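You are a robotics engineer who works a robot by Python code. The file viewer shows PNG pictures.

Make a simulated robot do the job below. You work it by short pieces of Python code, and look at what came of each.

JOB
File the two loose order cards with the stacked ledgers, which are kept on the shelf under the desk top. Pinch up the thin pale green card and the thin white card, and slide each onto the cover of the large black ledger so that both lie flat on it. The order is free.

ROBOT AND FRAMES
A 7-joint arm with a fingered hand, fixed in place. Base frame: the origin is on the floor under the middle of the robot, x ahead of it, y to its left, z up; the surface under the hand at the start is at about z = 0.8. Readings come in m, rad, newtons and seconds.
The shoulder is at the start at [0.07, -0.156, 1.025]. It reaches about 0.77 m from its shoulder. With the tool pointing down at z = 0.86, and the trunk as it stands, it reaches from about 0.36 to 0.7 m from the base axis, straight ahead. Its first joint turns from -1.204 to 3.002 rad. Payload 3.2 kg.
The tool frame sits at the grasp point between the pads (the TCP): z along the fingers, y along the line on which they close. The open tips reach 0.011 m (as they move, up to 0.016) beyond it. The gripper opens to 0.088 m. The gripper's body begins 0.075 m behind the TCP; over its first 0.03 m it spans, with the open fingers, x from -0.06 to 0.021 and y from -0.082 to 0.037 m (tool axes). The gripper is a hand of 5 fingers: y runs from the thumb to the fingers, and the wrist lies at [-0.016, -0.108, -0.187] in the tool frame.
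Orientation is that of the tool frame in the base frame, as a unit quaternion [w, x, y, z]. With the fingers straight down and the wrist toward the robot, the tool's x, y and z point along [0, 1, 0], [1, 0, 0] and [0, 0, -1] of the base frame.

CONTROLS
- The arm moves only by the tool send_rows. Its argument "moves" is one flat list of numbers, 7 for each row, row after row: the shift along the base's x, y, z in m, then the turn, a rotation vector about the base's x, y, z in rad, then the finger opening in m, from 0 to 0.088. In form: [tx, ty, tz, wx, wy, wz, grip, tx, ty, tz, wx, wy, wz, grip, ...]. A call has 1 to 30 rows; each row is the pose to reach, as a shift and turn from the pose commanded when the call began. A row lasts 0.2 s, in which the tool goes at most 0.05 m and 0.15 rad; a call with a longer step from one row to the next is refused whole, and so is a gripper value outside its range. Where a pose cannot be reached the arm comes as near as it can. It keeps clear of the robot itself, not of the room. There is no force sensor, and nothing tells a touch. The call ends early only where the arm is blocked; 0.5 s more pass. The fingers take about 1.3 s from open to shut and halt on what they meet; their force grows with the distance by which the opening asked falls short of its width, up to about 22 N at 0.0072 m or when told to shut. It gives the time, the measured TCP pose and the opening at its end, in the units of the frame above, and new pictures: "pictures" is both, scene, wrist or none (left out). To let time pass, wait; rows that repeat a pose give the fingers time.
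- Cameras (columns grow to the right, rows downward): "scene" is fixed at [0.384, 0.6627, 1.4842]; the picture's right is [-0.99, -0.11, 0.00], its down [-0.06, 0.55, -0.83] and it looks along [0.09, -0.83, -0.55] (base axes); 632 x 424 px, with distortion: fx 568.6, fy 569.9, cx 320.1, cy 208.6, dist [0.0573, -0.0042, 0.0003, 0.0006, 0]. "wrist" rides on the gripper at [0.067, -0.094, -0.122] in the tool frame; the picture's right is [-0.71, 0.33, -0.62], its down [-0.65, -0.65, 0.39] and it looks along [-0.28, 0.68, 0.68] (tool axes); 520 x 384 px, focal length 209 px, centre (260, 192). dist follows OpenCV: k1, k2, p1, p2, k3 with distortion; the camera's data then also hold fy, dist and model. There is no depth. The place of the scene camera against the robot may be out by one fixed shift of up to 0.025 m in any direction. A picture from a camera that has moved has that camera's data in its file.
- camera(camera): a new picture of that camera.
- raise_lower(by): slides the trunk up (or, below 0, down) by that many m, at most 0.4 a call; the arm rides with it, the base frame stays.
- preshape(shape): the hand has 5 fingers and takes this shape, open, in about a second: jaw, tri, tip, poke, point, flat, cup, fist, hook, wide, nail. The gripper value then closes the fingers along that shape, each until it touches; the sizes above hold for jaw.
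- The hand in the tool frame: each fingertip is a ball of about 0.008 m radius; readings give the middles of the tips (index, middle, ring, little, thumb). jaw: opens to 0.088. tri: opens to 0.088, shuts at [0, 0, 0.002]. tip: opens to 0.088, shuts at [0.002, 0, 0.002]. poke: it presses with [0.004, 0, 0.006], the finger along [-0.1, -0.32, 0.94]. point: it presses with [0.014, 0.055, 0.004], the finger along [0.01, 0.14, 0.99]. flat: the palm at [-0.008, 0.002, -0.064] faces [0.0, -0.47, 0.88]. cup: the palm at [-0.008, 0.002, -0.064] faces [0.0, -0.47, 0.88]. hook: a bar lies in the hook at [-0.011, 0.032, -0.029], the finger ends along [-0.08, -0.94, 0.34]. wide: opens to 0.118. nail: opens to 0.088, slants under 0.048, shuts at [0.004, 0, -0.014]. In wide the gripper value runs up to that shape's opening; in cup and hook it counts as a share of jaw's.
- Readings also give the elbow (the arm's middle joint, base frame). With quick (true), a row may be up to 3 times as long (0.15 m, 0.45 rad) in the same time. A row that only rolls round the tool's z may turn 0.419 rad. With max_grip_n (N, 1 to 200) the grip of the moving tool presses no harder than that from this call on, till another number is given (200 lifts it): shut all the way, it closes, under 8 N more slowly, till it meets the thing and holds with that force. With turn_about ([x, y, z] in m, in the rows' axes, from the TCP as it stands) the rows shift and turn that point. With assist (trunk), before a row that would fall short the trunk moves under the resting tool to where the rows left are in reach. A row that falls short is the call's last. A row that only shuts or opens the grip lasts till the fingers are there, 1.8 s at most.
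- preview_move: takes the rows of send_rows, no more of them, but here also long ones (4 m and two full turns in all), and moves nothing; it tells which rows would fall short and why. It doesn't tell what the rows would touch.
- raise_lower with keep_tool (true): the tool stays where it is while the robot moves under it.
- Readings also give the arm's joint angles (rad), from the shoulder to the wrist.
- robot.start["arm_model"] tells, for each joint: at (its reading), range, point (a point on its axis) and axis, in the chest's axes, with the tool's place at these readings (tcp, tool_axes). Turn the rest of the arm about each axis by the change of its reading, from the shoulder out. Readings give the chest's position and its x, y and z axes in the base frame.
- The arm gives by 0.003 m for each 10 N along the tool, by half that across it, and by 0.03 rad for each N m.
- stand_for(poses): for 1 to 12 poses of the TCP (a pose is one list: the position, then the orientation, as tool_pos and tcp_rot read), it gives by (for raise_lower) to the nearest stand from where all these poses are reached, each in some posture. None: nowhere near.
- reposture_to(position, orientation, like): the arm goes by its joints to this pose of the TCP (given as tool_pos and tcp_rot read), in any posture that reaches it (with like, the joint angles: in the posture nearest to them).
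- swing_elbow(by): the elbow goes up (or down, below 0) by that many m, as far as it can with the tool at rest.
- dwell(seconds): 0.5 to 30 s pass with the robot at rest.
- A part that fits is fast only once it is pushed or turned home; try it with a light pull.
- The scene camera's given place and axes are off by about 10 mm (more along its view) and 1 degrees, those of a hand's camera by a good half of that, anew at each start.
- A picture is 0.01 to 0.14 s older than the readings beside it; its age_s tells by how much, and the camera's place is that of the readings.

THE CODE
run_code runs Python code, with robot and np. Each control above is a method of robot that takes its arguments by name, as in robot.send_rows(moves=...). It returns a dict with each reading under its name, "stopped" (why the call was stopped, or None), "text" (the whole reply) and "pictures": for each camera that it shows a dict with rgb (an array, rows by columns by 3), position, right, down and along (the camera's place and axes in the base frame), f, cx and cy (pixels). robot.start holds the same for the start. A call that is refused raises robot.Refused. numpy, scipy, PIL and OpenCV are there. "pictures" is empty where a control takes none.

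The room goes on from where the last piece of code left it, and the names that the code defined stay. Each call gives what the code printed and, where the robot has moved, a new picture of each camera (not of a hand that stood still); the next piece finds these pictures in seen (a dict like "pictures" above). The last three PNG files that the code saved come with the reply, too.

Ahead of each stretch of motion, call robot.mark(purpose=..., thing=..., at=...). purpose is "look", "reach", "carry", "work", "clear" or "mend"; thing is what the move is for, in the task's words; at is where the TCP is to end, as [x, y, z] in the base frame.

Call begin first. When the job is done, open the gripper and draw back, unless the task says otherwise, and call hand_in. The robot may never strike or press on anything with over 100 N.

Request:
begin()

```text
The code runs in /workdir/runs/start0.
clock: 0.0
tool_pos: [0.5086, -0.1925, 0.9448]
tcp_rot: [-0.002, 0.706, 0.708, 0.001]
gripper_width: 0.0878
shape: jaw
fingertips: [[0.0085, 0.0503, -0.0012], [-0.0102, 0.0524, 0.0021], [-0.0282, 0.0499, -0.0004], [-0.0459, 0.0463, -0.0191], [0.0001, -0.0518, 0.0018]]
joint angles: [2.588, 1.161, 0.78, 1.983, 1.527, 1.103, -2.368]
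elbow: [0.1498, -0.3786, 1.117]
trunk travel left (down, up): [-0.65, 0.19]
chest position: [0.0005, -0.002, 1.0245]
chest axes: [[1.0, 0.0002, -0.0005], [-0.0002, 1.0, 0.0015], [0.0005, -0.0015, 1.0]]
at 0 s; pictures: scene, wrist
```

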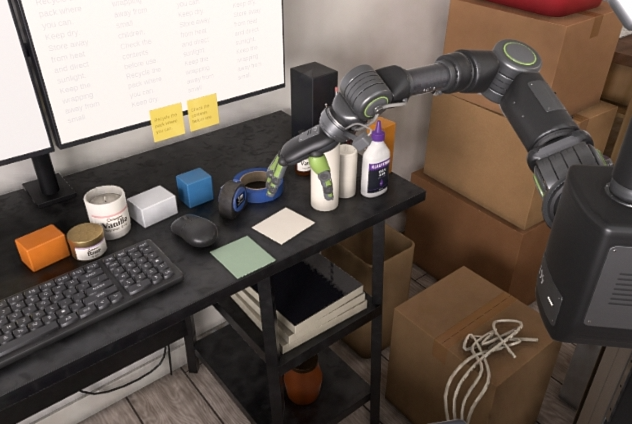

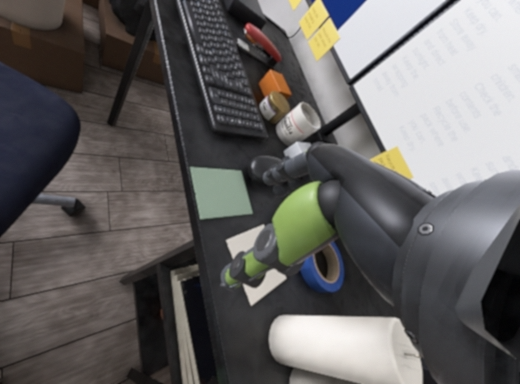

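```python
from PIL import Image
import cv2
s=robot.start
print(s.keys())
for k,v in s.items():
    if k not in('pictures',): print(k,v)
for k,p in s['pictures'].items():
    print(k,{a:b for a,b in p.items() if a!='rgb'})
im=s['pictures']['scene']['rgb']
Image.fromarray(im).resize((1896,1272),Image.LANCZOS).save('scene_big.png')
Image.fromarray(im[170:424,170:450]).resize((1400,1270),Image.LANCZOS).save('scene_crop.png')
Image.fromarray(s['pictures']['wrist']['rgb']).resize((1560,1152),Image.LANCZOS).save('wrist_big.png')
```

```text
dict_keys(['stopped', 'text', 'clock', 'tool_pos', 'tcp_rot', 'gripper_width', 'shape', 'fingertips', 'joint angles', 'elbow', 'trunk travel left (down, up)', 'chest position', 'chest axes', 'pictures', 'arm_model'])
stopped None
text clock: 0.0
tool_pos: [0.5086, -0.1925, 0.9448]
tcp_rot: [-0.002, 0.706, 0.708, 0.001]
gripper_width: 0.0878
shape: jaw
fingertips: [[0.0085, 0.0503, -0.0012], [-0.0102, 0.0524, 0.0021], [-0.0282, 0.0499, -0.0004], [-0.0459, 0.0463, -0.0191], [0.0001, -0.0518, 0.0018]]
joint angles: [2.588, 1.161, 0.78, 1.983, 1.527, 1.103, -2.368]
elbow: [0.1498, -0.3786, 1.117]
trunk travel left (down, up): [-0.65, 0.19]
chest position: [0.0005, -0.002, 1.0245]
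chest axes: [[1.0, 0.0002, -0.0005], [-0.0002, 1.0, 0.0015], [0.0005, -0.0015, 1.0]]
clock 0.0
tool_pos [0.5086, -0.1925, 0.9448]
tcp_rot [-0.002, 0.706, 0.708, 0.001]
gripper_width 0.0878
shape jaw
fingertips [[0.0085, 0.0503, -0.0012], [-0.0102, 0.0524, 0.0021], [-0.0282, 0.0499, -0.0004], [-0.0459, 0.0463, -0.0191], [0.0001, -0.0518, 0.0018]]
joint angles [2.588, 1.161, 0.78, 1.983, 1.527, 1.103, -2.368]
elbow [0.1498, -0.3786, 1.117]
trunk travel left (down, up) [-0.65, 0.19]
chest position [0.0005, -0.002, 1.0245]
chest axes [[1.0, 0.0002, -0.0005], [-0.0002, 1.0, 0.0015], [0.0005, -0.0015, 1.0]]
arm_model {'at': [2.58763, 1.16047, 0.78051, 1.98339, 1.52751, 1.10375, -2.36754], 'range': [[-1.15192, 2.96706], [-0.40143, 2.56563], [-2.56563, 2.56563], [0.03491, 2.51327], [-2.86234, 2.86234], [-2.00713, 2.00713], [-3.00197, 3.00197]], 'point': [[0.0695, -0.0885, 0.0004], [0.0695, -0.1542, 0.0005], [0.0851, -0.2225, 0.0259], [0.1481, -0.374, 0.0901], [0.2397, -0.3339, 0.1032], [0.4002, -0.2054, 0.108], [0.4333, -0.2054, 0.0641]], 'axis': [[0.0, -1.0, 0.0015], [0.8507, -0.0008, -0.5256], [0.2097, -0.9164, 0.3408], [-0.2562, 0.2849, 0.9237], [0.7803, 0.625, 0.0236], [-0.5589, 0.7138, -0.422], [0.6019, -0.0009, -0.7986]], 'slides': [False, False, False, False, False, False, False], 'tcp': [0.508, -0.1894, -0.0788], 'tool_axes': [[-0.001, 1.0, -0.0019], [1.0, 0.001, 0.0001], [0.0001, -0.0019, -1.0]]}
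scene {'position': array([0.384 , 0.6627, 1.4842]), 'right': array([-0.9939, -0.1102,  0.    ]), 'down': array([-0.061 ,  0.5497, -0.8332]), 'along': array([ 0.0918, -0.8281, -0.553 ]), 'f': 568.6, 'cx': 320.1, 'cy': 208.6, 'fy': 569.9, 'dist': array([ 0.0573, -0.0042,  0.0003,  0.0006,  0.    ]), 'model': 'radial', 'age_s': 0.02}
wrist {'position': array([ 0.4158, -0.1251,  1.0673]), 'right': array([ 0.3329, -0.7082,  0.6227]), 'down': array([-0.6536, -0.6492, -0.3889]), 'along': array([ 0.6797, -0.2776, -0.679 ]), 'f': 208.9, 'cx': 260.0, 'cy': 192.0, 'age_s': 0.038}
at 0 s; pictures: scene_big.png, scene_crop.png, wrist_big.png
```

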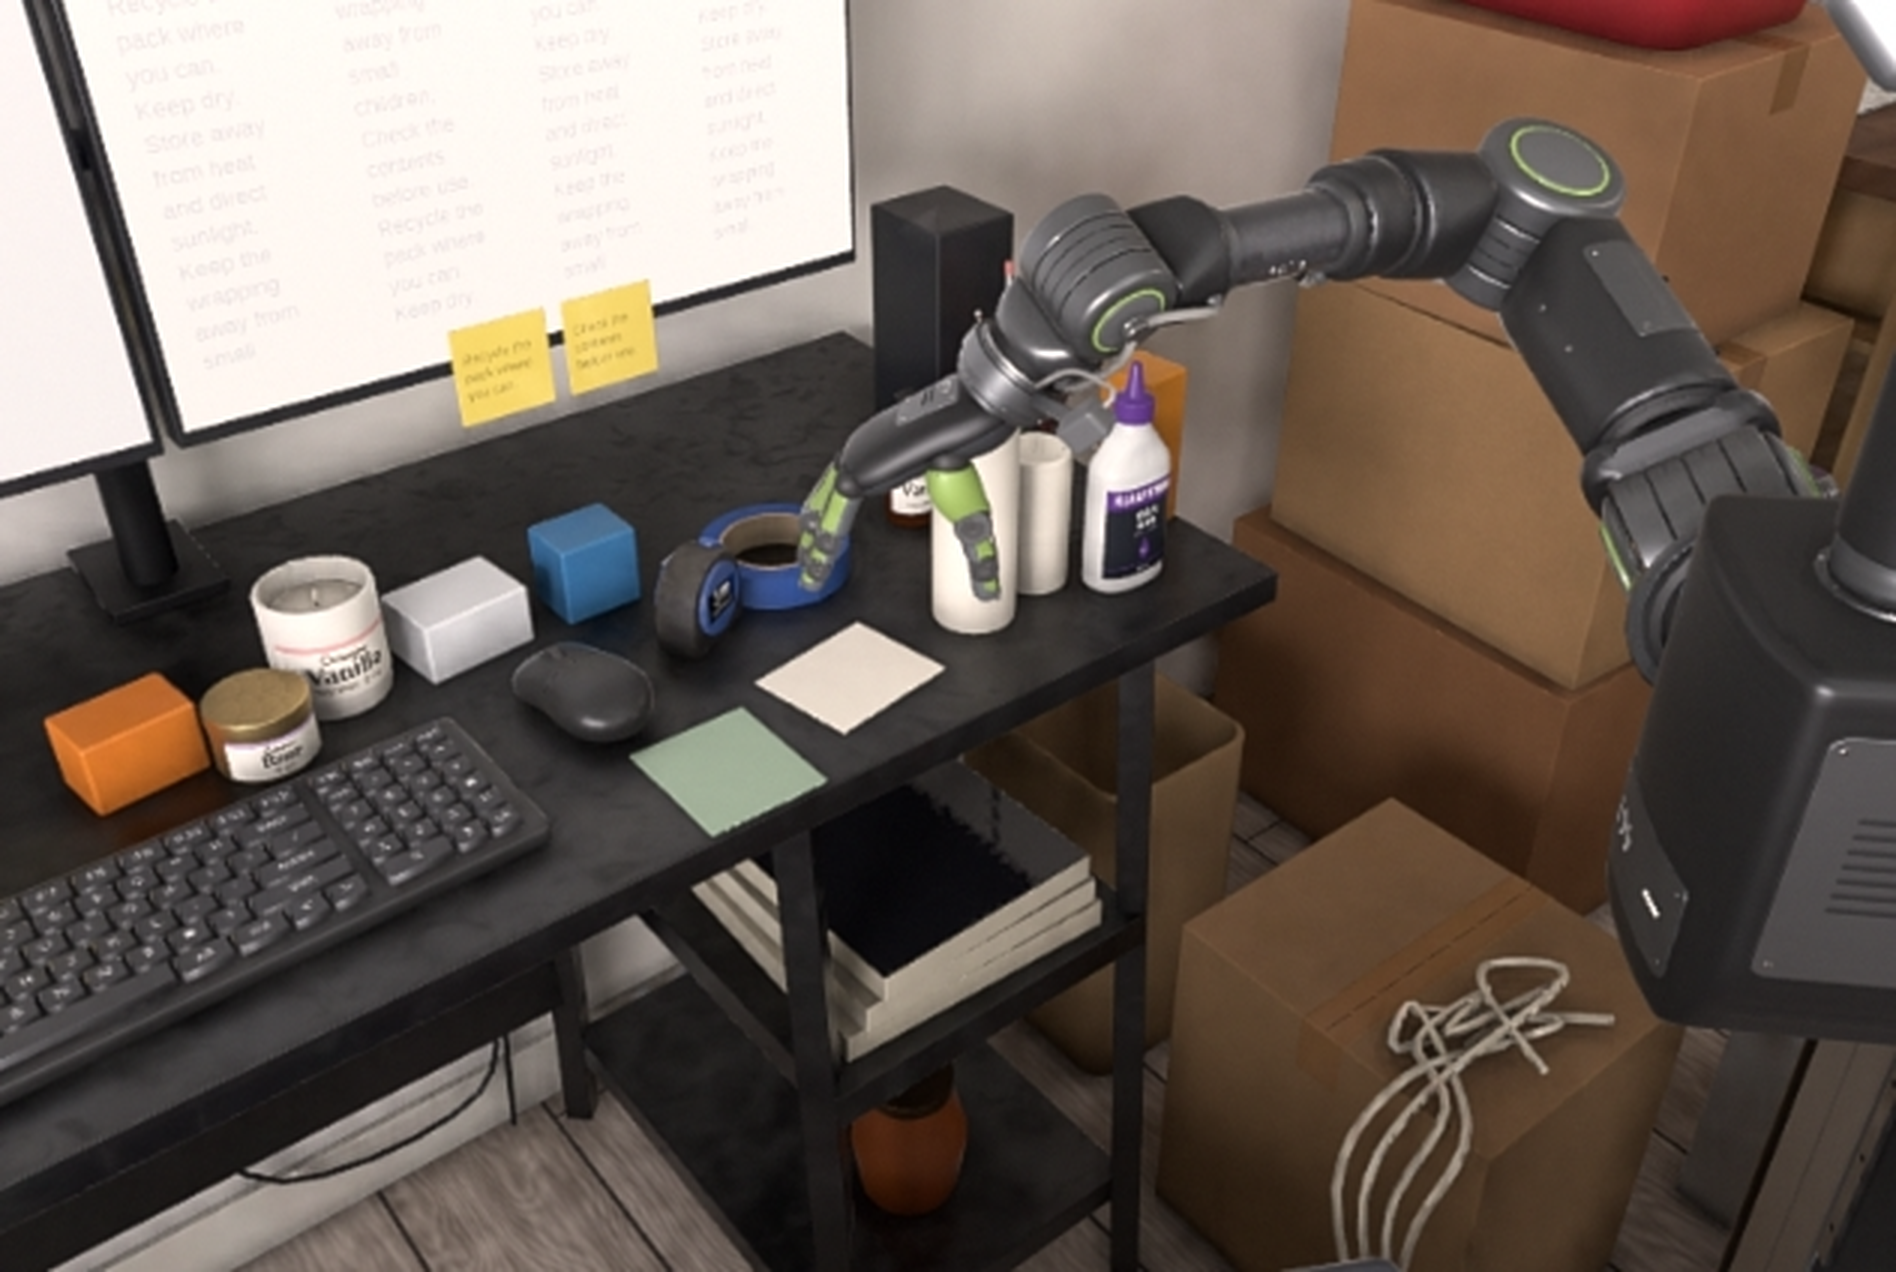

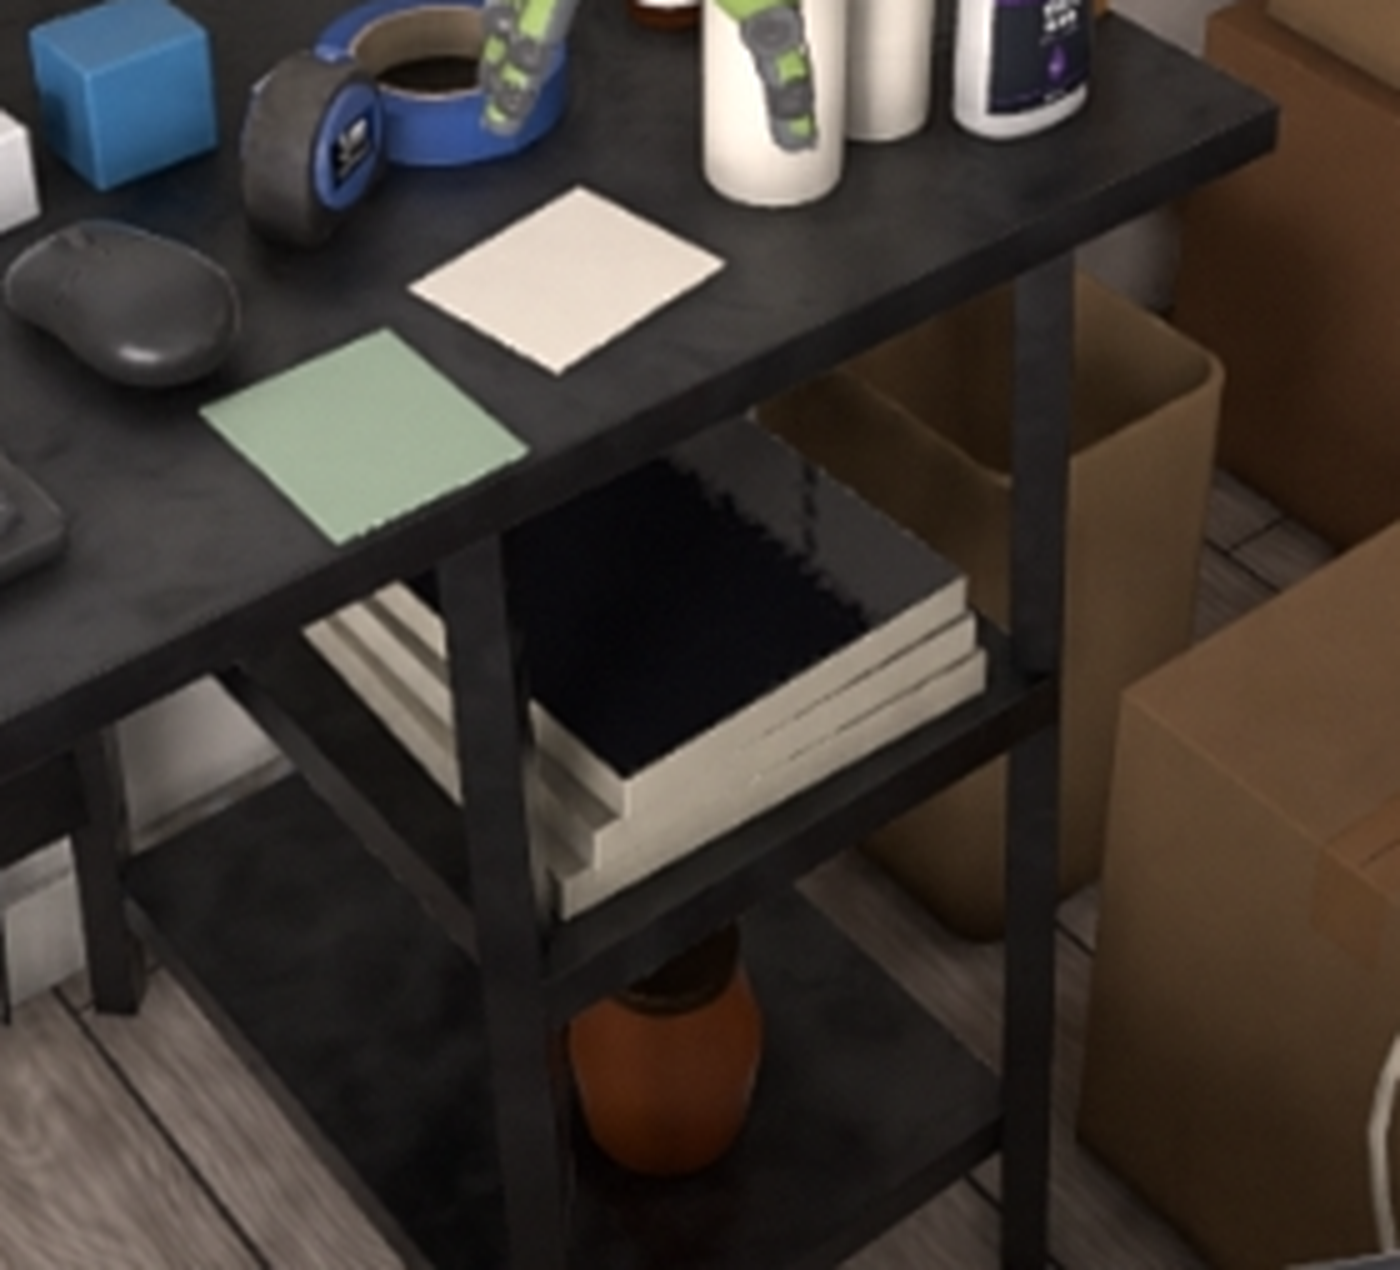

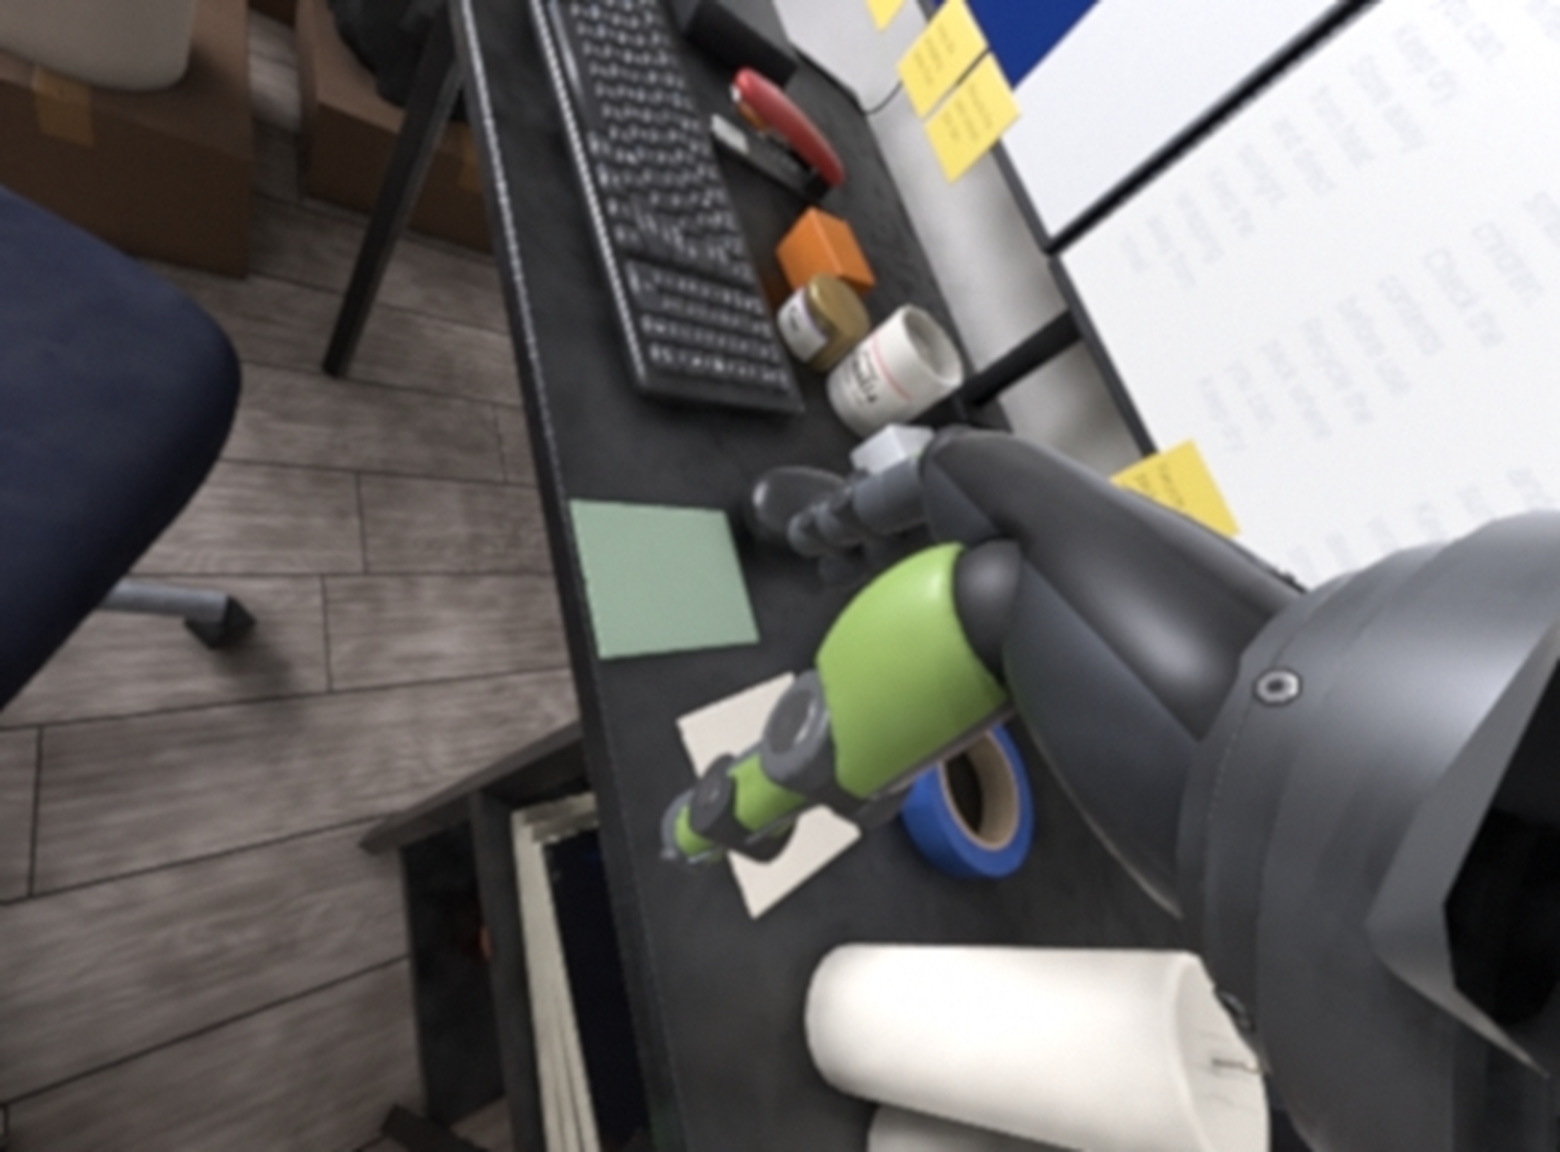

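```python
np.set_printoptions(precision=4,suppress=True,linewidth=160)
from scipy.spatial.transform import Rotation as Rot
def Kd(p):
    K=np.array([[p['f'],0,p['cx']],[0,p.get('fy',p['f']),p['cy']],[0,0,1.]])
    return K,np.array(p.get('dist',np.zeros(5)),float)
def Rc(p): return np.array([p['right'],p['down'],p['along']],float).T
def ray(p,uv):
    K,d=Kd(p)
    n=cv2.undistortPoints(np.array(uv,float).reshape(1,1,2),K,d).ravel()
    v=Rc(p)@np.array([n[0],n[1],1.]); return np.array(p['position'],float),v/np.linalg.norm(v)
def proj(p,X):
    K,d=Kd(p); X=np.atleast_2d(X).astype(float)
    Xc=(X-p['position'])@Rc(p)
    return cv2.projectPoints(Xc,np.zeros(3),np.zeros(3),K,d)[0].reshape(-1,2)
def onz(p,uv,z):
    o,v=ray(p,uv); return o+v*(z-o[2])/v[2]
def tri(obs):
    A=np.zeros((3,3));b=np.zeros(3);rs=[]
    for p,uv in obs:
        o,v=ray(p,uv);M=np.eye(3)-np.outer(v,v);A+=M;b+=M@o;rs.append((o,M))
    X=np.linalg.solve(A,b)
    return X,[np.linalg.norm(M@(X-o)) for o,M in rs]
S0=s['pictures']['scene'];W0=s['pictures']['wrist']
def b3(u,v,k=3): return ((u+.5)/k-.5,(v+.5)/k-.5)
gs=[(631,756),(742,707),(827,779),(711,837)]; gw=[(726,512),(759,640),(600,659),(570,500)]
ws=[(755,683),(858,620),(945,668),(843,734)]; ww=[(793,672),(862,832),(755,917),(678,720)]
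for a,b in zip(gs+ws,gw+ww):
    X,e=tri([(S0,b3(*a)),(W0,b3(*b))]); print(X,np.array(e),onz(S0,b3(*a),.8),onz(W0,b3(*b),.8))
# fingertips
def Rq(q): return Rot.from_quat([q[1],q[2],q[3],q[0]]).as_matrix()
tips=np.array(s['tool_pos'])+np.array(s['fingertips'])@Rq(s['tcp_rot']).T
print(tips); print((proj(S0,tips)+.5)*3); print((proj(W0,tips)+.5)*3)
```

```text
[ 0.6916 -0.1823  0.8029] [0.0014 0.0014] [ 0.6943 -0.1877  0.8   ] [ 0.6927 -0.1822  0.8   ]
[ 0.6307 -0.2385  0.8057] [0.0017 0.0017] [ 0.6343 -0.2482  0.8   ] [ 0.6334 -0.24    0.8   ]
[ 0.561  -0.1711  0.8047] [0.0013 0.0013] [ 0.5636 -0.178   0.8   ] [ 0.5621 -0.1715  0.8   ]
[ 0.6225 -0.1125  0.8009] [0.0012 0.0012] [ 0.6241 -0.1147  0.8   ] [ 0.6218 -0.1122  0.8   ]
[ 0.628  -0.2658  0.8067] [0.0012 0.0012] [ 0.6315 -0.2766  0.8   ] [ 0.6319 -0.2685  0.8   ]
[ 0.5678 -0.3353  0.8172] [0.001 0.001] [ 0.5735 -0.3625  0.8   ] [ 0.5771 -0.3488  0.8   ]
[ 0.5017 -0.2919  0.8124] [0.0007 0.0007] [ 0.5032 -0.3089  0.8   ] [ 0.5067 -0.3003  0.8   ]
[ 0.5595 -0.2184  0.8054] [0.0005 0.0005] [ 0.5614 -0.2259  0.8   ] [ 0.562  -0.2201  0.8   ]
[[ 0.5589 -0.1839  0.946 ]
 [ 0.561  -0.2025  0.9426]
 [ 0.5586 -0.2206  0.945 ]
 [ 0.5551 -0.2383  0.9636]
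 [ 0.4568 -0.1925  0.9431]]
[[826.4123 580.8451]
 [828.5848 569.0739]
 [837.4924 550.5546]
 [846.8476 509.9734]
 [998.6293 587.3451]]
[[825.2881 551.3395]
 [859.5859 589.3028]
 [899.7711 626.6763]
 [979.3012 650.2788]
 [705.1708 890.0306]]
at 0 s; pictures: none, as the robot has not moved
```

```python
def crop(p,x0,y0,x1,y1,k,name,gamma=1.0,grid=10,pts=None,interp=cv2.INTER_CUBIC):
    im=p['rgb'] if isinstance(p,dict) else p
    c=im[y0:y1,x0:x1].astype(np.float32)/255
    c=cv2.resize(c,None,fx=k,fy=k,interpolation=interp).clip(0,1)**gamma
    c=np.ascontiguousarray((c*255).astype(np.uint8))
    if grid:
        for x in range((x0+grid-1)//grid*grid,x1,grid):
            X=int((x-x0+.5)*k); cv2.line(c,(X,0),(X,8),(255,255,0),1); cv2.putText(c,str(x),(X-12,20),0,.4,(255,255,0),1)
        for y in range((y0+grid-1)//grid*grid,y1,grid):
            Y=int((y-y0+.5)*k); cv2.line(c,(0,Y),(8,Y),(255,255,0),1); cv2.putText(c,str(y),(10,Y+4),0,.4,(255,255,0),1)
    if pts is not None:
        for u,v in pts:
            if np.isfinite(u) and abs(u)<1e4 and abs(v)<1e4: cv2.circle(c,(int(round((u-x0+.5)*k)),int(round((v-y0+.5)*k))),3,(255,0,0),-1)
    if name: Image.fromarray(c).save(name)
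    return c
crop(W0,100,220,260,384,8,'a.png',.5)
crop(S0,200,190,440,400,6,'b.png',.5)
crop(S0,200,195,325,290,12,'c.png',.8)
```

```text
at 0 s; pictures: a.png, b.png, c.png
```

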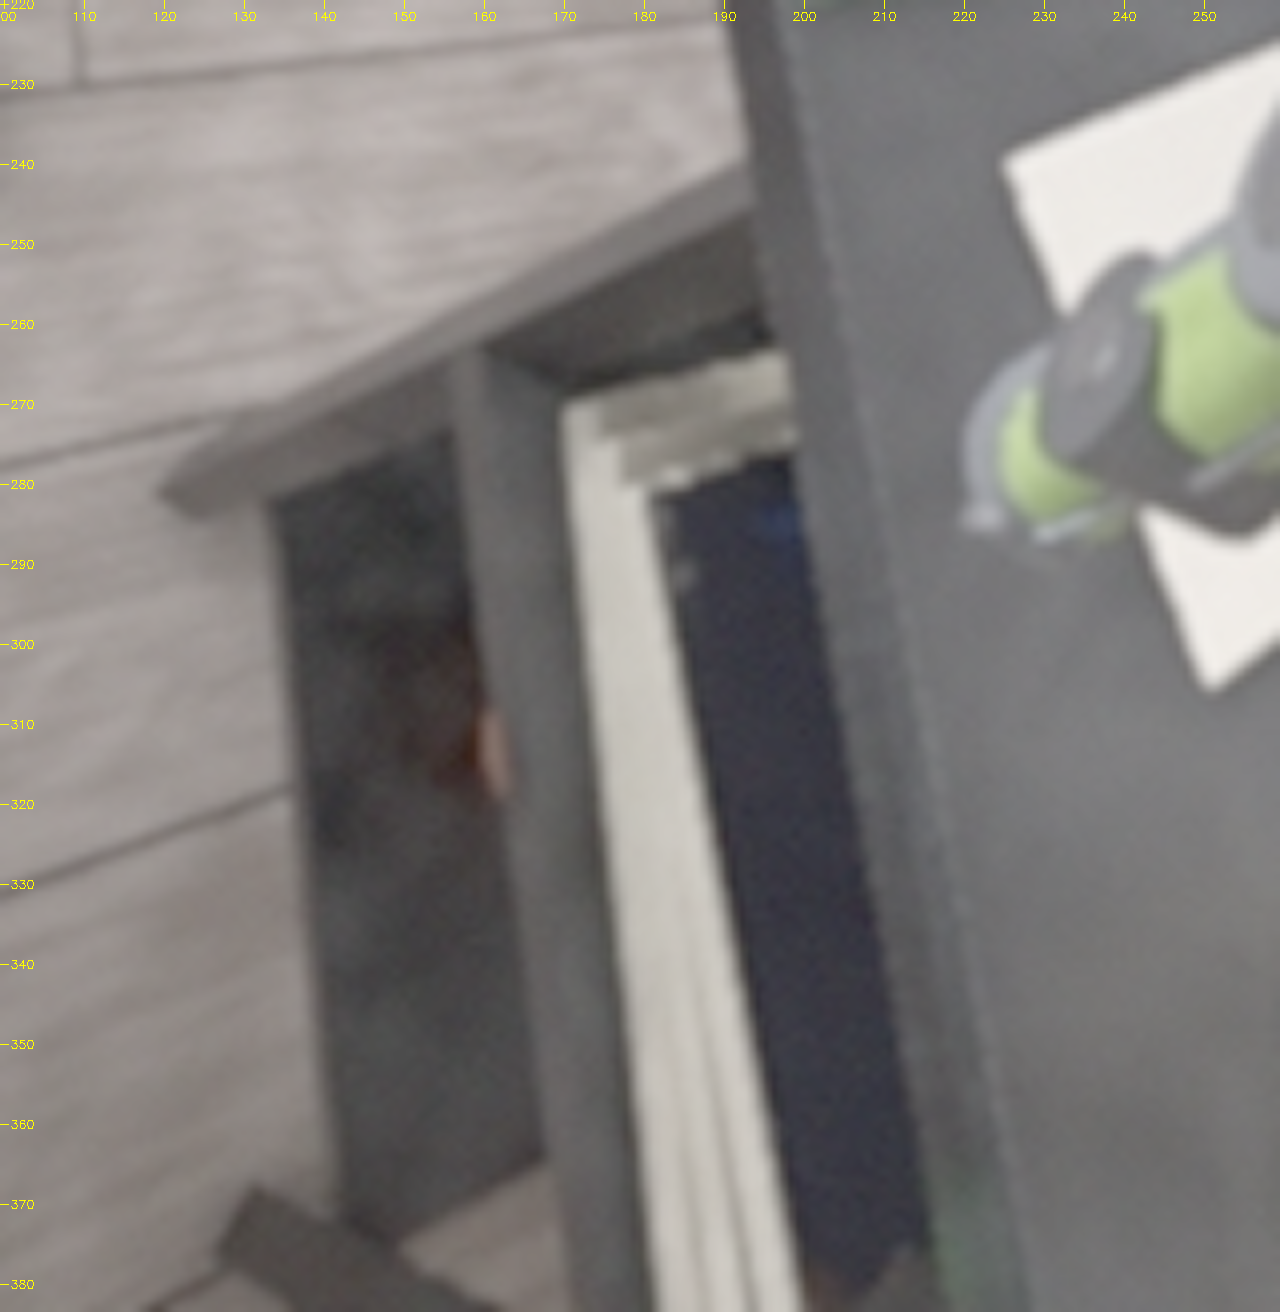

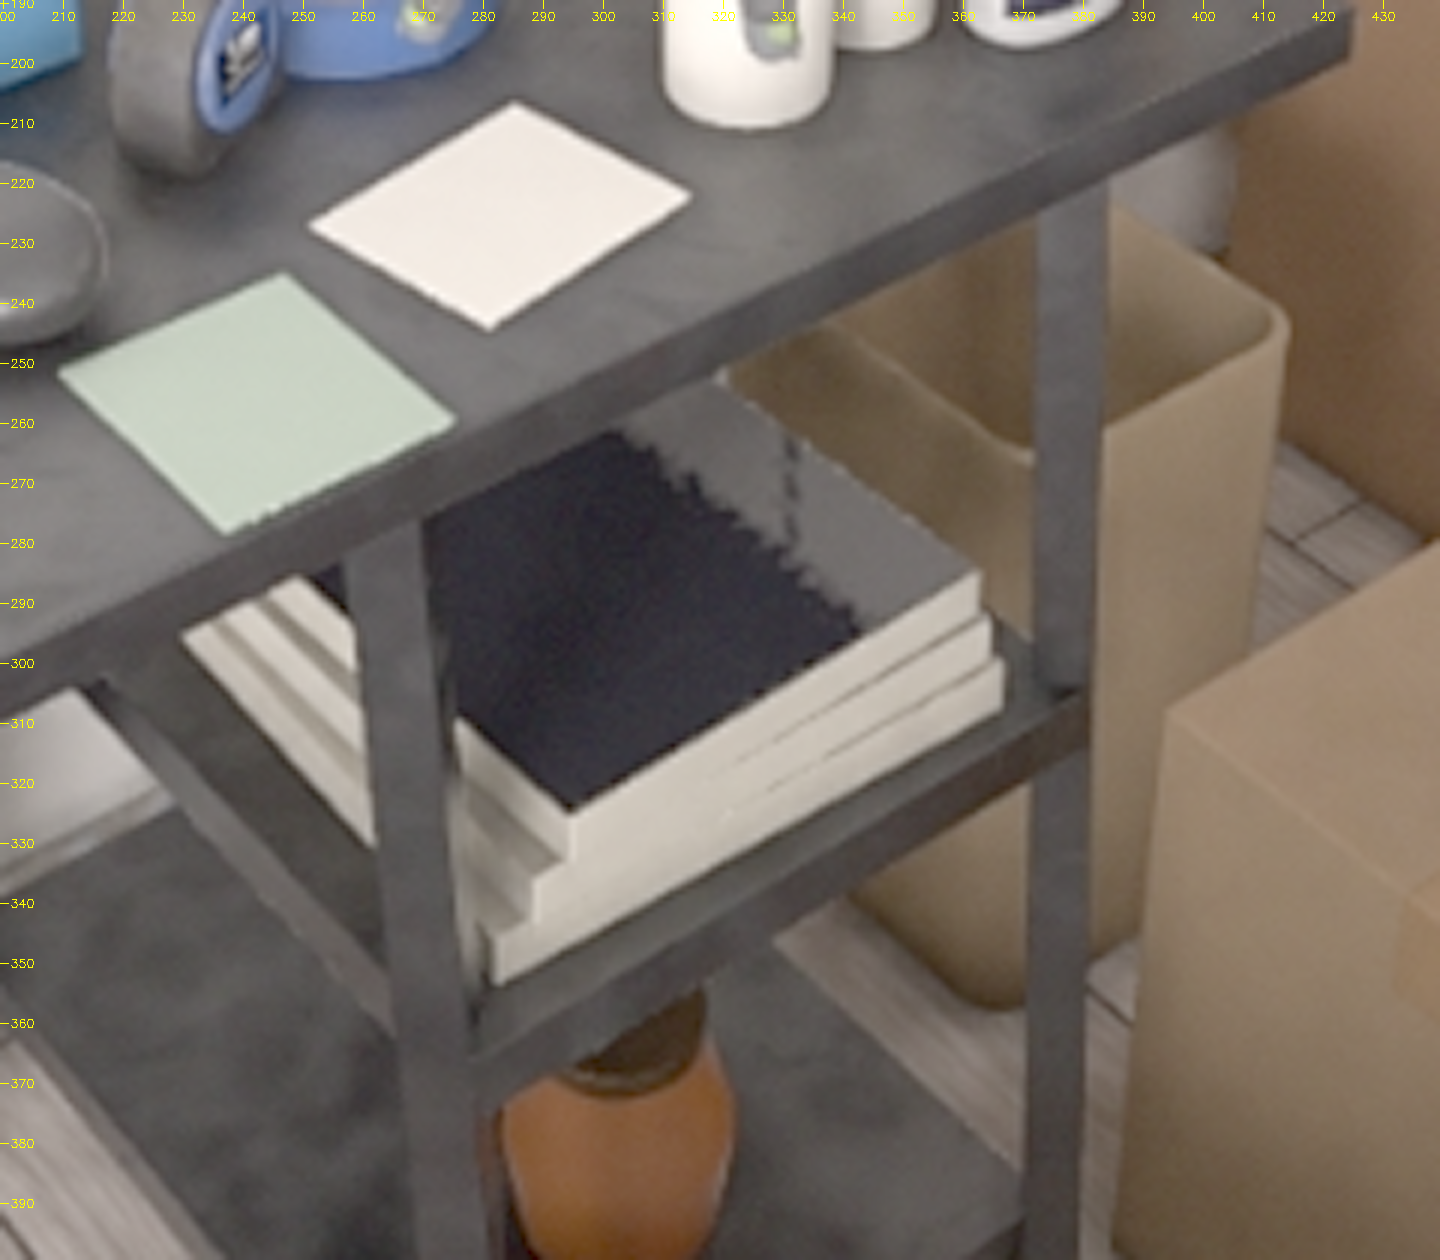

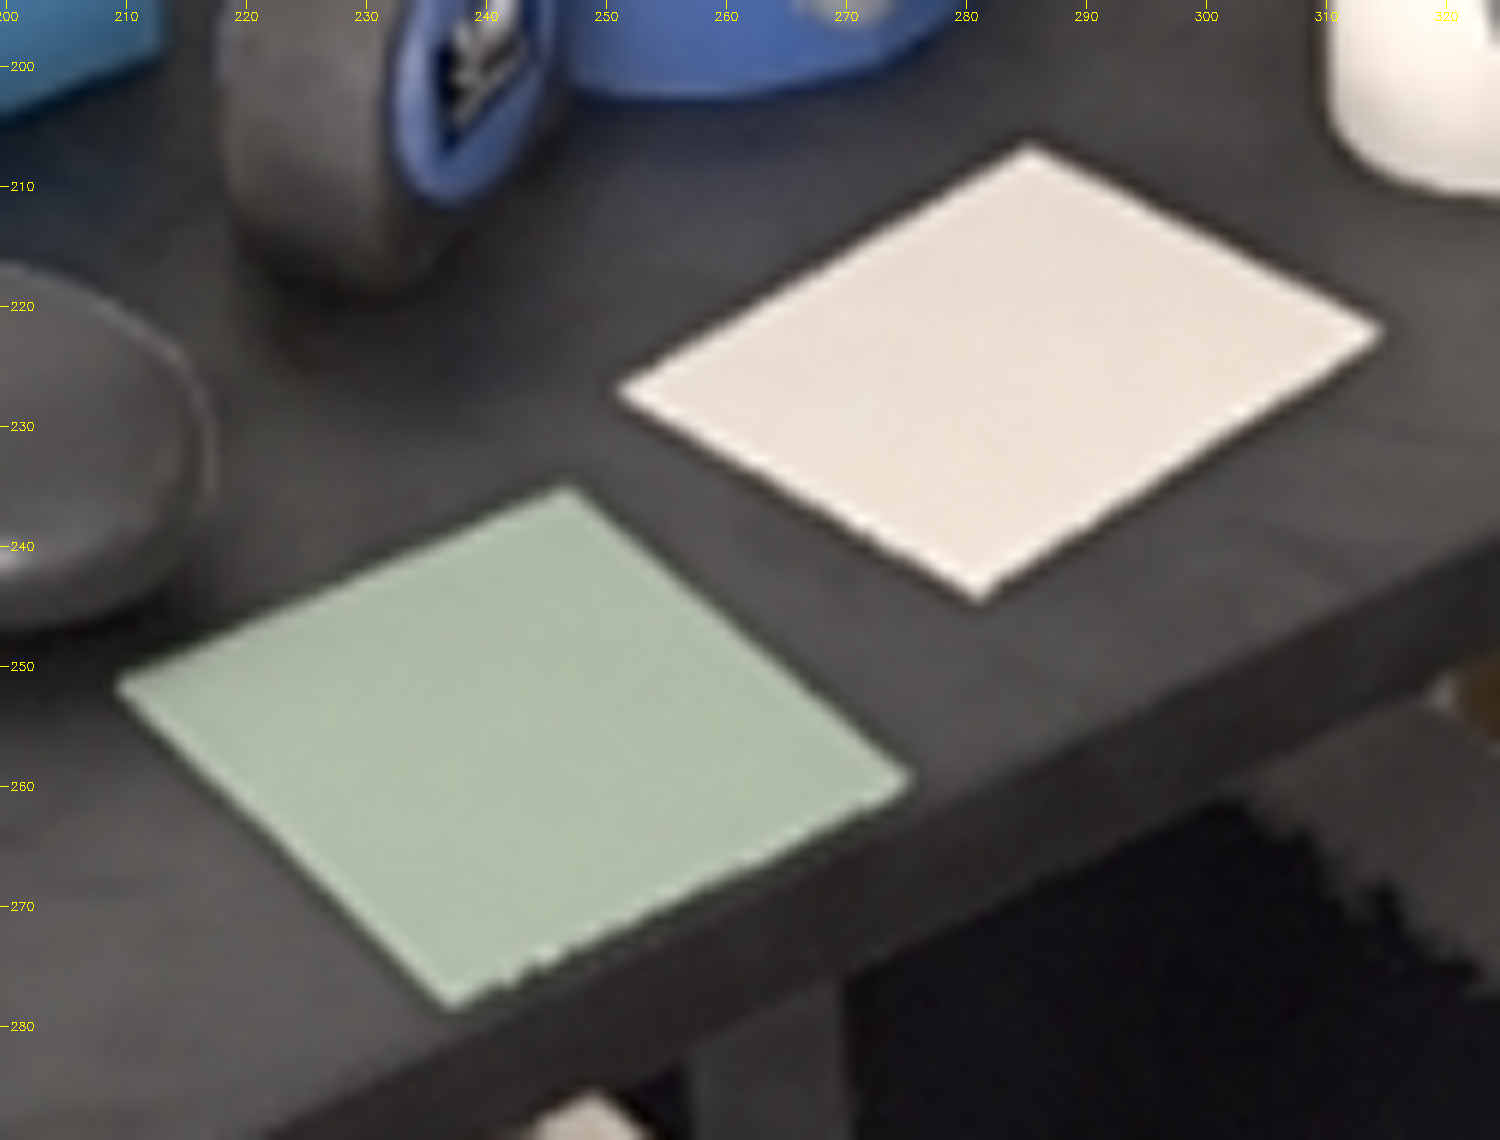

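```python
from scipy.ndimage import map_coordinates
from scipy.optimize import least_squares
def edge_pts(p,a,b,n=15,w=3.0,m=.12,sign=0,chan=None):
    """subpixel edge points along segment a-b (max gradient of the grey level)"""
    g=p['rgb'].astype(float).mean(2) if chan is None else chan
    a=np.array(a,float);b=np.array(b,float);d=(b-a)/np.linalg.norm(b-a);nn=np.array([-d[1],d[0]])
    out=[];ts=np.arange(-w,w+.01,.1)
    for t in np.linspace(m,1-m,n):
        c=a+(b-a)*t
        pr=0
        for o in(-1,0,1):
            P=c+ts[:,None]*nn+o*d
            pr=pr+map_coordinates(g,[P[:,1],P[:,0]],order=3,mode='nearest')
        gr=np.gradient(pr); gr=np.abs(gr) if sign==0 else gr*sign
        wv=np.clip(gr-.5*gr.max(),0,None)
        out.append(c+nn*(wv@ts)/wv.sum())
    return np.array(out)
def fitline(P):
    for _ in range(3):
        c=P.mean(0);u,sv,vt=np.linalg.svd(P-c);r=(P-c)@vt[1]
        k=np.abs(r)<=max(2*r.std(),.15); P=P[k]
    return c,vt[0]
def isect(l1,l2):
    t=np.linalg.solve(np.array([l1[1],-l2[1]]).T,l2[0]-l1[0]);return l1[0]+t[0]*l1[1]
def quad(p,cs,rng=None,w=2.5):
    cs=np.array(cs,float);L=[]
    for i in range(4):
        a,b=cs[i],cs[(i+1)%4]
        if rng and rng.get(i): t0,t1=rng[i]; a,b=a+(b-a)*t0,a+(b-a)*t1
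        L.append(fitline(edge_pts(p,a,b,w=w)))
    return np.array([isect(L[i-1],L[i]) for i in range(4)])
gS=quad(S0,[b3(*a) for a in gs]); wS=quad(S0,[b3(*a) for a in ws]); gW=quad(W0,[b3(*a) for a in gw])
print(gS,wS,gW)
for a,b in zip(gS,gW): print(tri([(S0,a),(W0,b)]))
pairs={'led_FL':((294.6,325.2),(181,281.3)),'bot_FL':((281.8,345.5),(171.8,271)),'shelf_FL':((279,366.5),(160,263))}
for k,(a,b) in pairs.items(): print(k,tri([(S0,a),(W0,b)]))
```

```text
[[208.9827 251.5902]
 [246.7895 235.0727]
 [275.906  259.8949]
 [237.1962 278.5588]] [[250.7163 227.1442]
 [285.3549 206.7782]
 [315.1037 222.175 ]
 [280.8522 244.1604]] [[241.0732 169.8939]
 [252.6164 213.3134]
 [199.4221 218.981 ]
 [189.0605 166.1761]]
(array([ 0.6928, -0.1814,  0.8027]), [np.float64(0.0023442840584151103), np.float64(0.0023442840584149936)])
(array([ 0.631 , -0.2392,  0.8054]), [np.float64(0.0021576653611845974), np.float64(0.0021576653611845784)])
(array([ 0.5604, -0.1703,  0.8046]), [np.float64(0.0005528339606419478), np.float64(0.000552833960642051)])
(array([ 0.6213, -0.1118,  0.8019]), [np.float64(0.0012435793719951706), np.float64(0.0012435793719951806)])
led_FL (array([ 0.5472, -0.2644,  0.5422]), [np.float64(0.0018672279610263691), np.float64(0.0018672279610261844)])
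bot_FL (array([ 0.5714, -0.2433,  0.4942]), [np.float64(0.0019331745472605767), np.float64(0.0019331745472606398)])
shelf_FL (array([ 0.5772, -0.2119,  0.4609]), [np.float64(0.0015972507616642884), np.float64(0.0015972507616644309)])
at 0 s; pictures: none, as the robot has not moved
```

```python
zd=0.804
eS=edge_pts(S0,(283,259.5),(420,193.5),n=30,w=2.5)
eS2=edge_pts(S0,(100,345.5),(230,284),n=30,w=2.5)
crop(S0,90,170,440,400,4,'a.png',.5,grid=20,pts=np.vstack([eS,eS2]))
E=np.array([onz(S0,u,zd) for u in np.vstack([eS2,eS])])
c,dv=fitline(E[:,:2]); print(c,dv)
if dv[0]>0: dv=-dv
U=np.array([dv[0],dv[1],0]);N=np.array([-dv[1],dv[0],0]); print(U,N)
O=np.array([c[0],c[1],0]);
g0=onz(S0,gS[3],zd); O=O+U*((g0-O)@U)
def D(X): X=np.array(X); return np.stack([(X-O)@U,(X-O)@N,X[...,2]],-1)
print('O',O)
print('green',D([onz(S0,u,zd) for u in gS]))
print('white',D([onz(S0,u,zd) for u in wS]))
print('greenW',D([onz(W0,u,zd) for u in gW]))
for k,uv,z in [('FL',(294.6,325.2),.542),('FR',(362.5,284.6),.542),('Lback',(249.5,285.8),.542),('Rback',(320,253),.542),('shelfFL',(279,366.5),.461),('shelfFR',(380,305),.461),('deskcorner',(424.5,190.5),zd),('candle',(324,211),zd),('mouse',(203,246),zd),('tape',(229,219),zd),('kb',(183,283),zd)]:
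    X=onz(S0,uv,z);print(k,X,D(X))
print('shoulder',D([.07,-.156,1.025]),'tcp',D(s['tool_pos']))
```

```text
[ 0.5705 -0.153 ] [-0.7061 -0.7081]
[-0.7061 -0.7081  0.    ] [ 0.7081 -0.7061  0.    ]
O [ 0.6172 -0.1061  0.    ]
green [[-0.0003  0.1088  0.804 ]
 [ 0.086   0.1087  0.804 ]
 [ 0.086   0.0065  0.804 ]
 [ 0.      0.0064  0.804 ]]
white [[0.1072 0.1269 0.804 ]
 [0.2074 0.144  0.804 ]
 [0.2217 0.0578 0.804 ]
 [0.122  0.0409 0.804 ]]
greenW [[0.0021 0.1026 0.804 ]
 [0.085  0.1022 0.804 ]
 [0.0858 0.0049 0.804 ]
 [0.0033 0.0046 0.804 ]]
FL [ 0.5454 -0.2638  0.542 ] [0.1624 0.0605 0.542 ]
FR [ 0.3977 -0.4202  0.542 ] [0.3774 0.0664 0.542 ]
Lback [ 0.6766 -0.3849  0.542 ] [0.1555 0.239  0.542 ]
Rback [ 0.517  -0.5347  0.542 ] [0.3743 0.2317 0.542 ]
shelfFL [ 0.5755 -0.2113  0.461 ] [0.1039 0.0448 0.461 ]
shelfFR [ 0.3502 -0.4392  0.461 ] [0.4245 0.0461 0.461 ]
deskcorner [ 0.2699 -0.4556  0.804 ] [0.4927 0.0008 0.804 ]
candle [ 0.4876 -0.3476  0.804 ] [0.2626 0.0787 0.804 ]
mouse [ 0.711  -0.1988  0.804 ] [-0.0005  0.1318  0.804 ]
tape [ 0.683  -0.2956  0.804 ] [0.0878 0.1803 0.804 ]
kb [ 0.7158 -0.0883  0.804 ] [-0.0822  0.0573  0.804 ]
shoulder [ 0.4218 -0.3523  1.025 ] tcp [ 0.1379 -0.0159  0.9448]
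at 0 s; pictures: a.png
```

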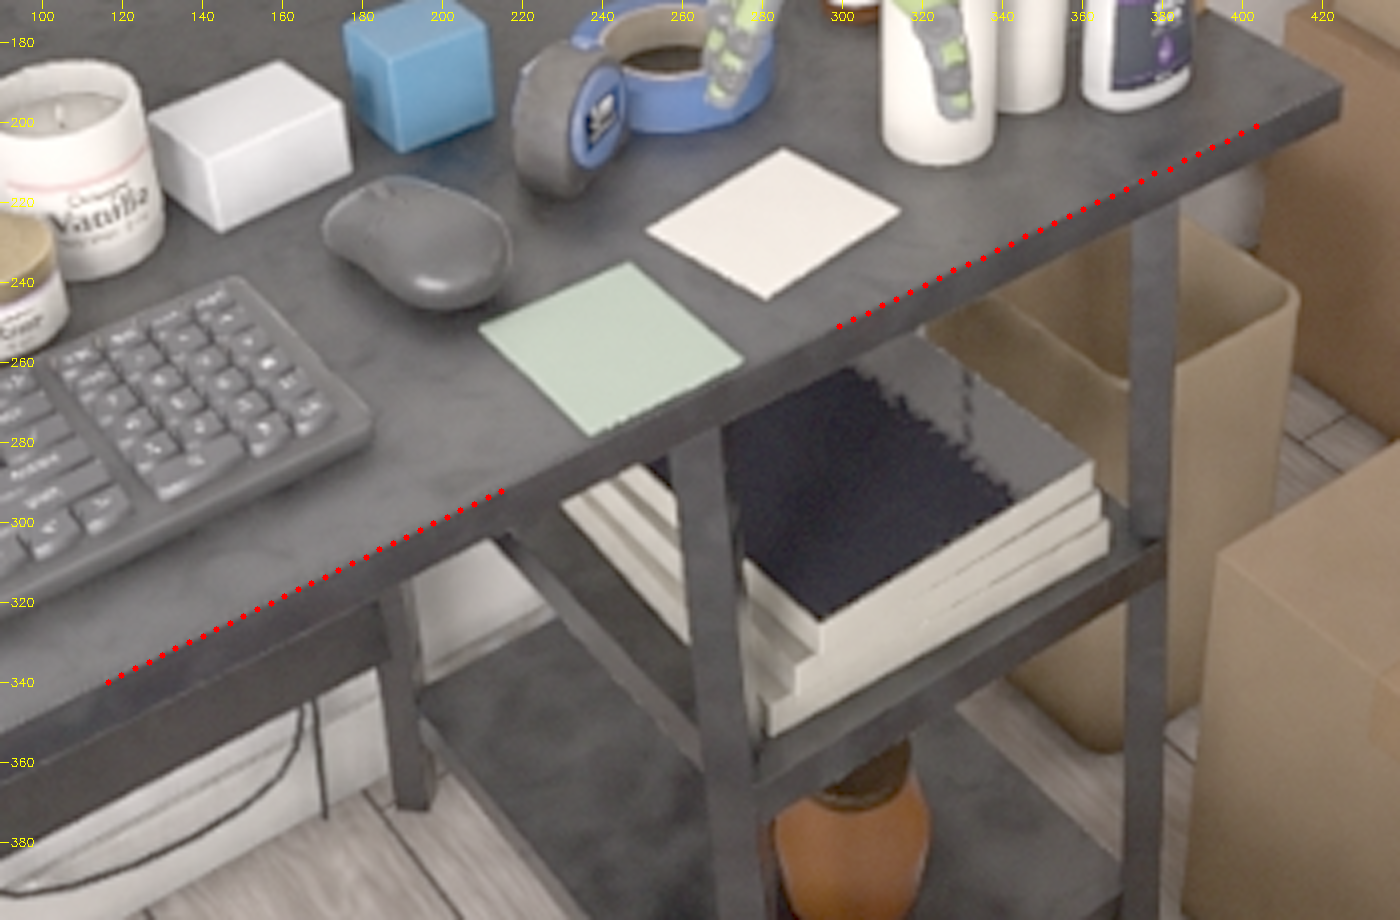

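```python
U=np.array([-1,-1,0])/2**.5; N=np.array([1,-1,0])/2**.5; Z=np.array([0,0,1.]); O=np.array([0.6170,-0.1062,0])
def B(u,n,z): return O+u*U+n*N+z*Z
def height_over(p,uvb,uvt,z0=0):
    Xb=onz(p,uvb,z0); o,v=ray(p,uvt); t=np.linalg.lstsq(v[:2,None],(Xb-o)[:2],rcond=None)[0][0]; return Xb,(o+t*v)
Xb,Xt=height_over(S0,(385,397),(394.5,308)); print('floorbox',D(Xb),D(Xt))
for uv in [(394.5,308),(464,266),(558,335),(494,417)]: print(D(onz(S0,uv,Xt[2])),onz(S0,uv,Xt[2]))
for uv in [(404,258),(480,300),(513,312)]: print('stack foot',D(onz(S0,uv,0)),onz(S0,uv,0))
def Rtool(pitch,yaw=0,roll=0):
    """fingers on top, thumb below; pitch (deg) down from horizontal, yaw (deg) ccw from N"""
    R0=np.array([-U,Z,N]).T
    R=Rot.from_rotvec(Z*np.radians(yaw)).as_matrix()@Rot.from_rotvec(-U*np.radians(pitch)).as_matrix()@R0@Rot.from_rotvec([0,0,np.radians(roll)]).as_matrix()
    return R
def quat(R):
    q=Rot.from_matrix(R).as_quat(); return [float(q[3]),float(q[0]),float(q[1]),float(q[2])]
print(Rtool(90,45)); print(Rq(s['tcp_rot']))
def pose(u,n,z,*a): return [float(x) for x in B(u,n,z)]+quat(Rtool(*a))
for nm,P in {'A':[pose(.043,.0,.79,50,0),pose(.043,-.02,.805,0,0),pose(.17,.03,.79,50,10),pose(.17,-.02,.805,0,10),pose(.215,.04,.545,0,0),pose(.32,.04,.545,0,0),pose(.215,.08,.53,50,0),pose(.32,.08,.53,50,0)],
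             'Adesk':[pose(.043,.0,.79,50,0),pose(.043,-.02,.805,0,0),pose(.17,.03,.79,50,10),pose(.17,-.02,.805,0,10)],
             'B':[pose(.043,-.02,.805,0,0,180),pose(.17,-.02,.805,0,10,180),pose(.215,.04,.545,0,0,180),pose(.32,.04,.545,0,0,180)]}.items():
    print(nm,robot.stand_for(poses=P)['text'])
crop(S0,380,0,632,424,3,'a.png',.6,grid=20)
```

```text
floorbox [0.5112 0.0781 0.    ] [0.5136 0.0754 0.3766]
[0.5136 0.0754 0.3766] [ 0.3071 -0.5227  0.3766]
[0.8089 0.0742 0.3766] [ 0.0975 -0.7307  0.3766]
[ 0.7768 -0.2597  0.3766] [-0.116  -0.4718  0.3766]
[ 0.4404 -0.3114  0.3766] [ 0.0854 -0.1974  0.3766]
stack foot [1.0593 0.5288 0.    ] [ 0.2419 -1.2292  0.    ]
stack foot [1.1008 0.1726 0.    ] [-0.0394 -1.0066  0.    ]
stack foot [1.1436 0.0575 0.    ] [-0.151  -0.9556  0.    ]
[[-0.  1.  0.]
 [ 1.  0.  0.]
 [-0.  0. -1.]]
[[-0.0028  1.     -0.0014]
 [ 1.      0.0028  0.0042]
 [ 0.0042 -0.0014 -1.    ]]
A by: -0.3
Adesk by: -0.1
B by: -0.1
at 0 s; pictures: scene, wrist, a.png
```

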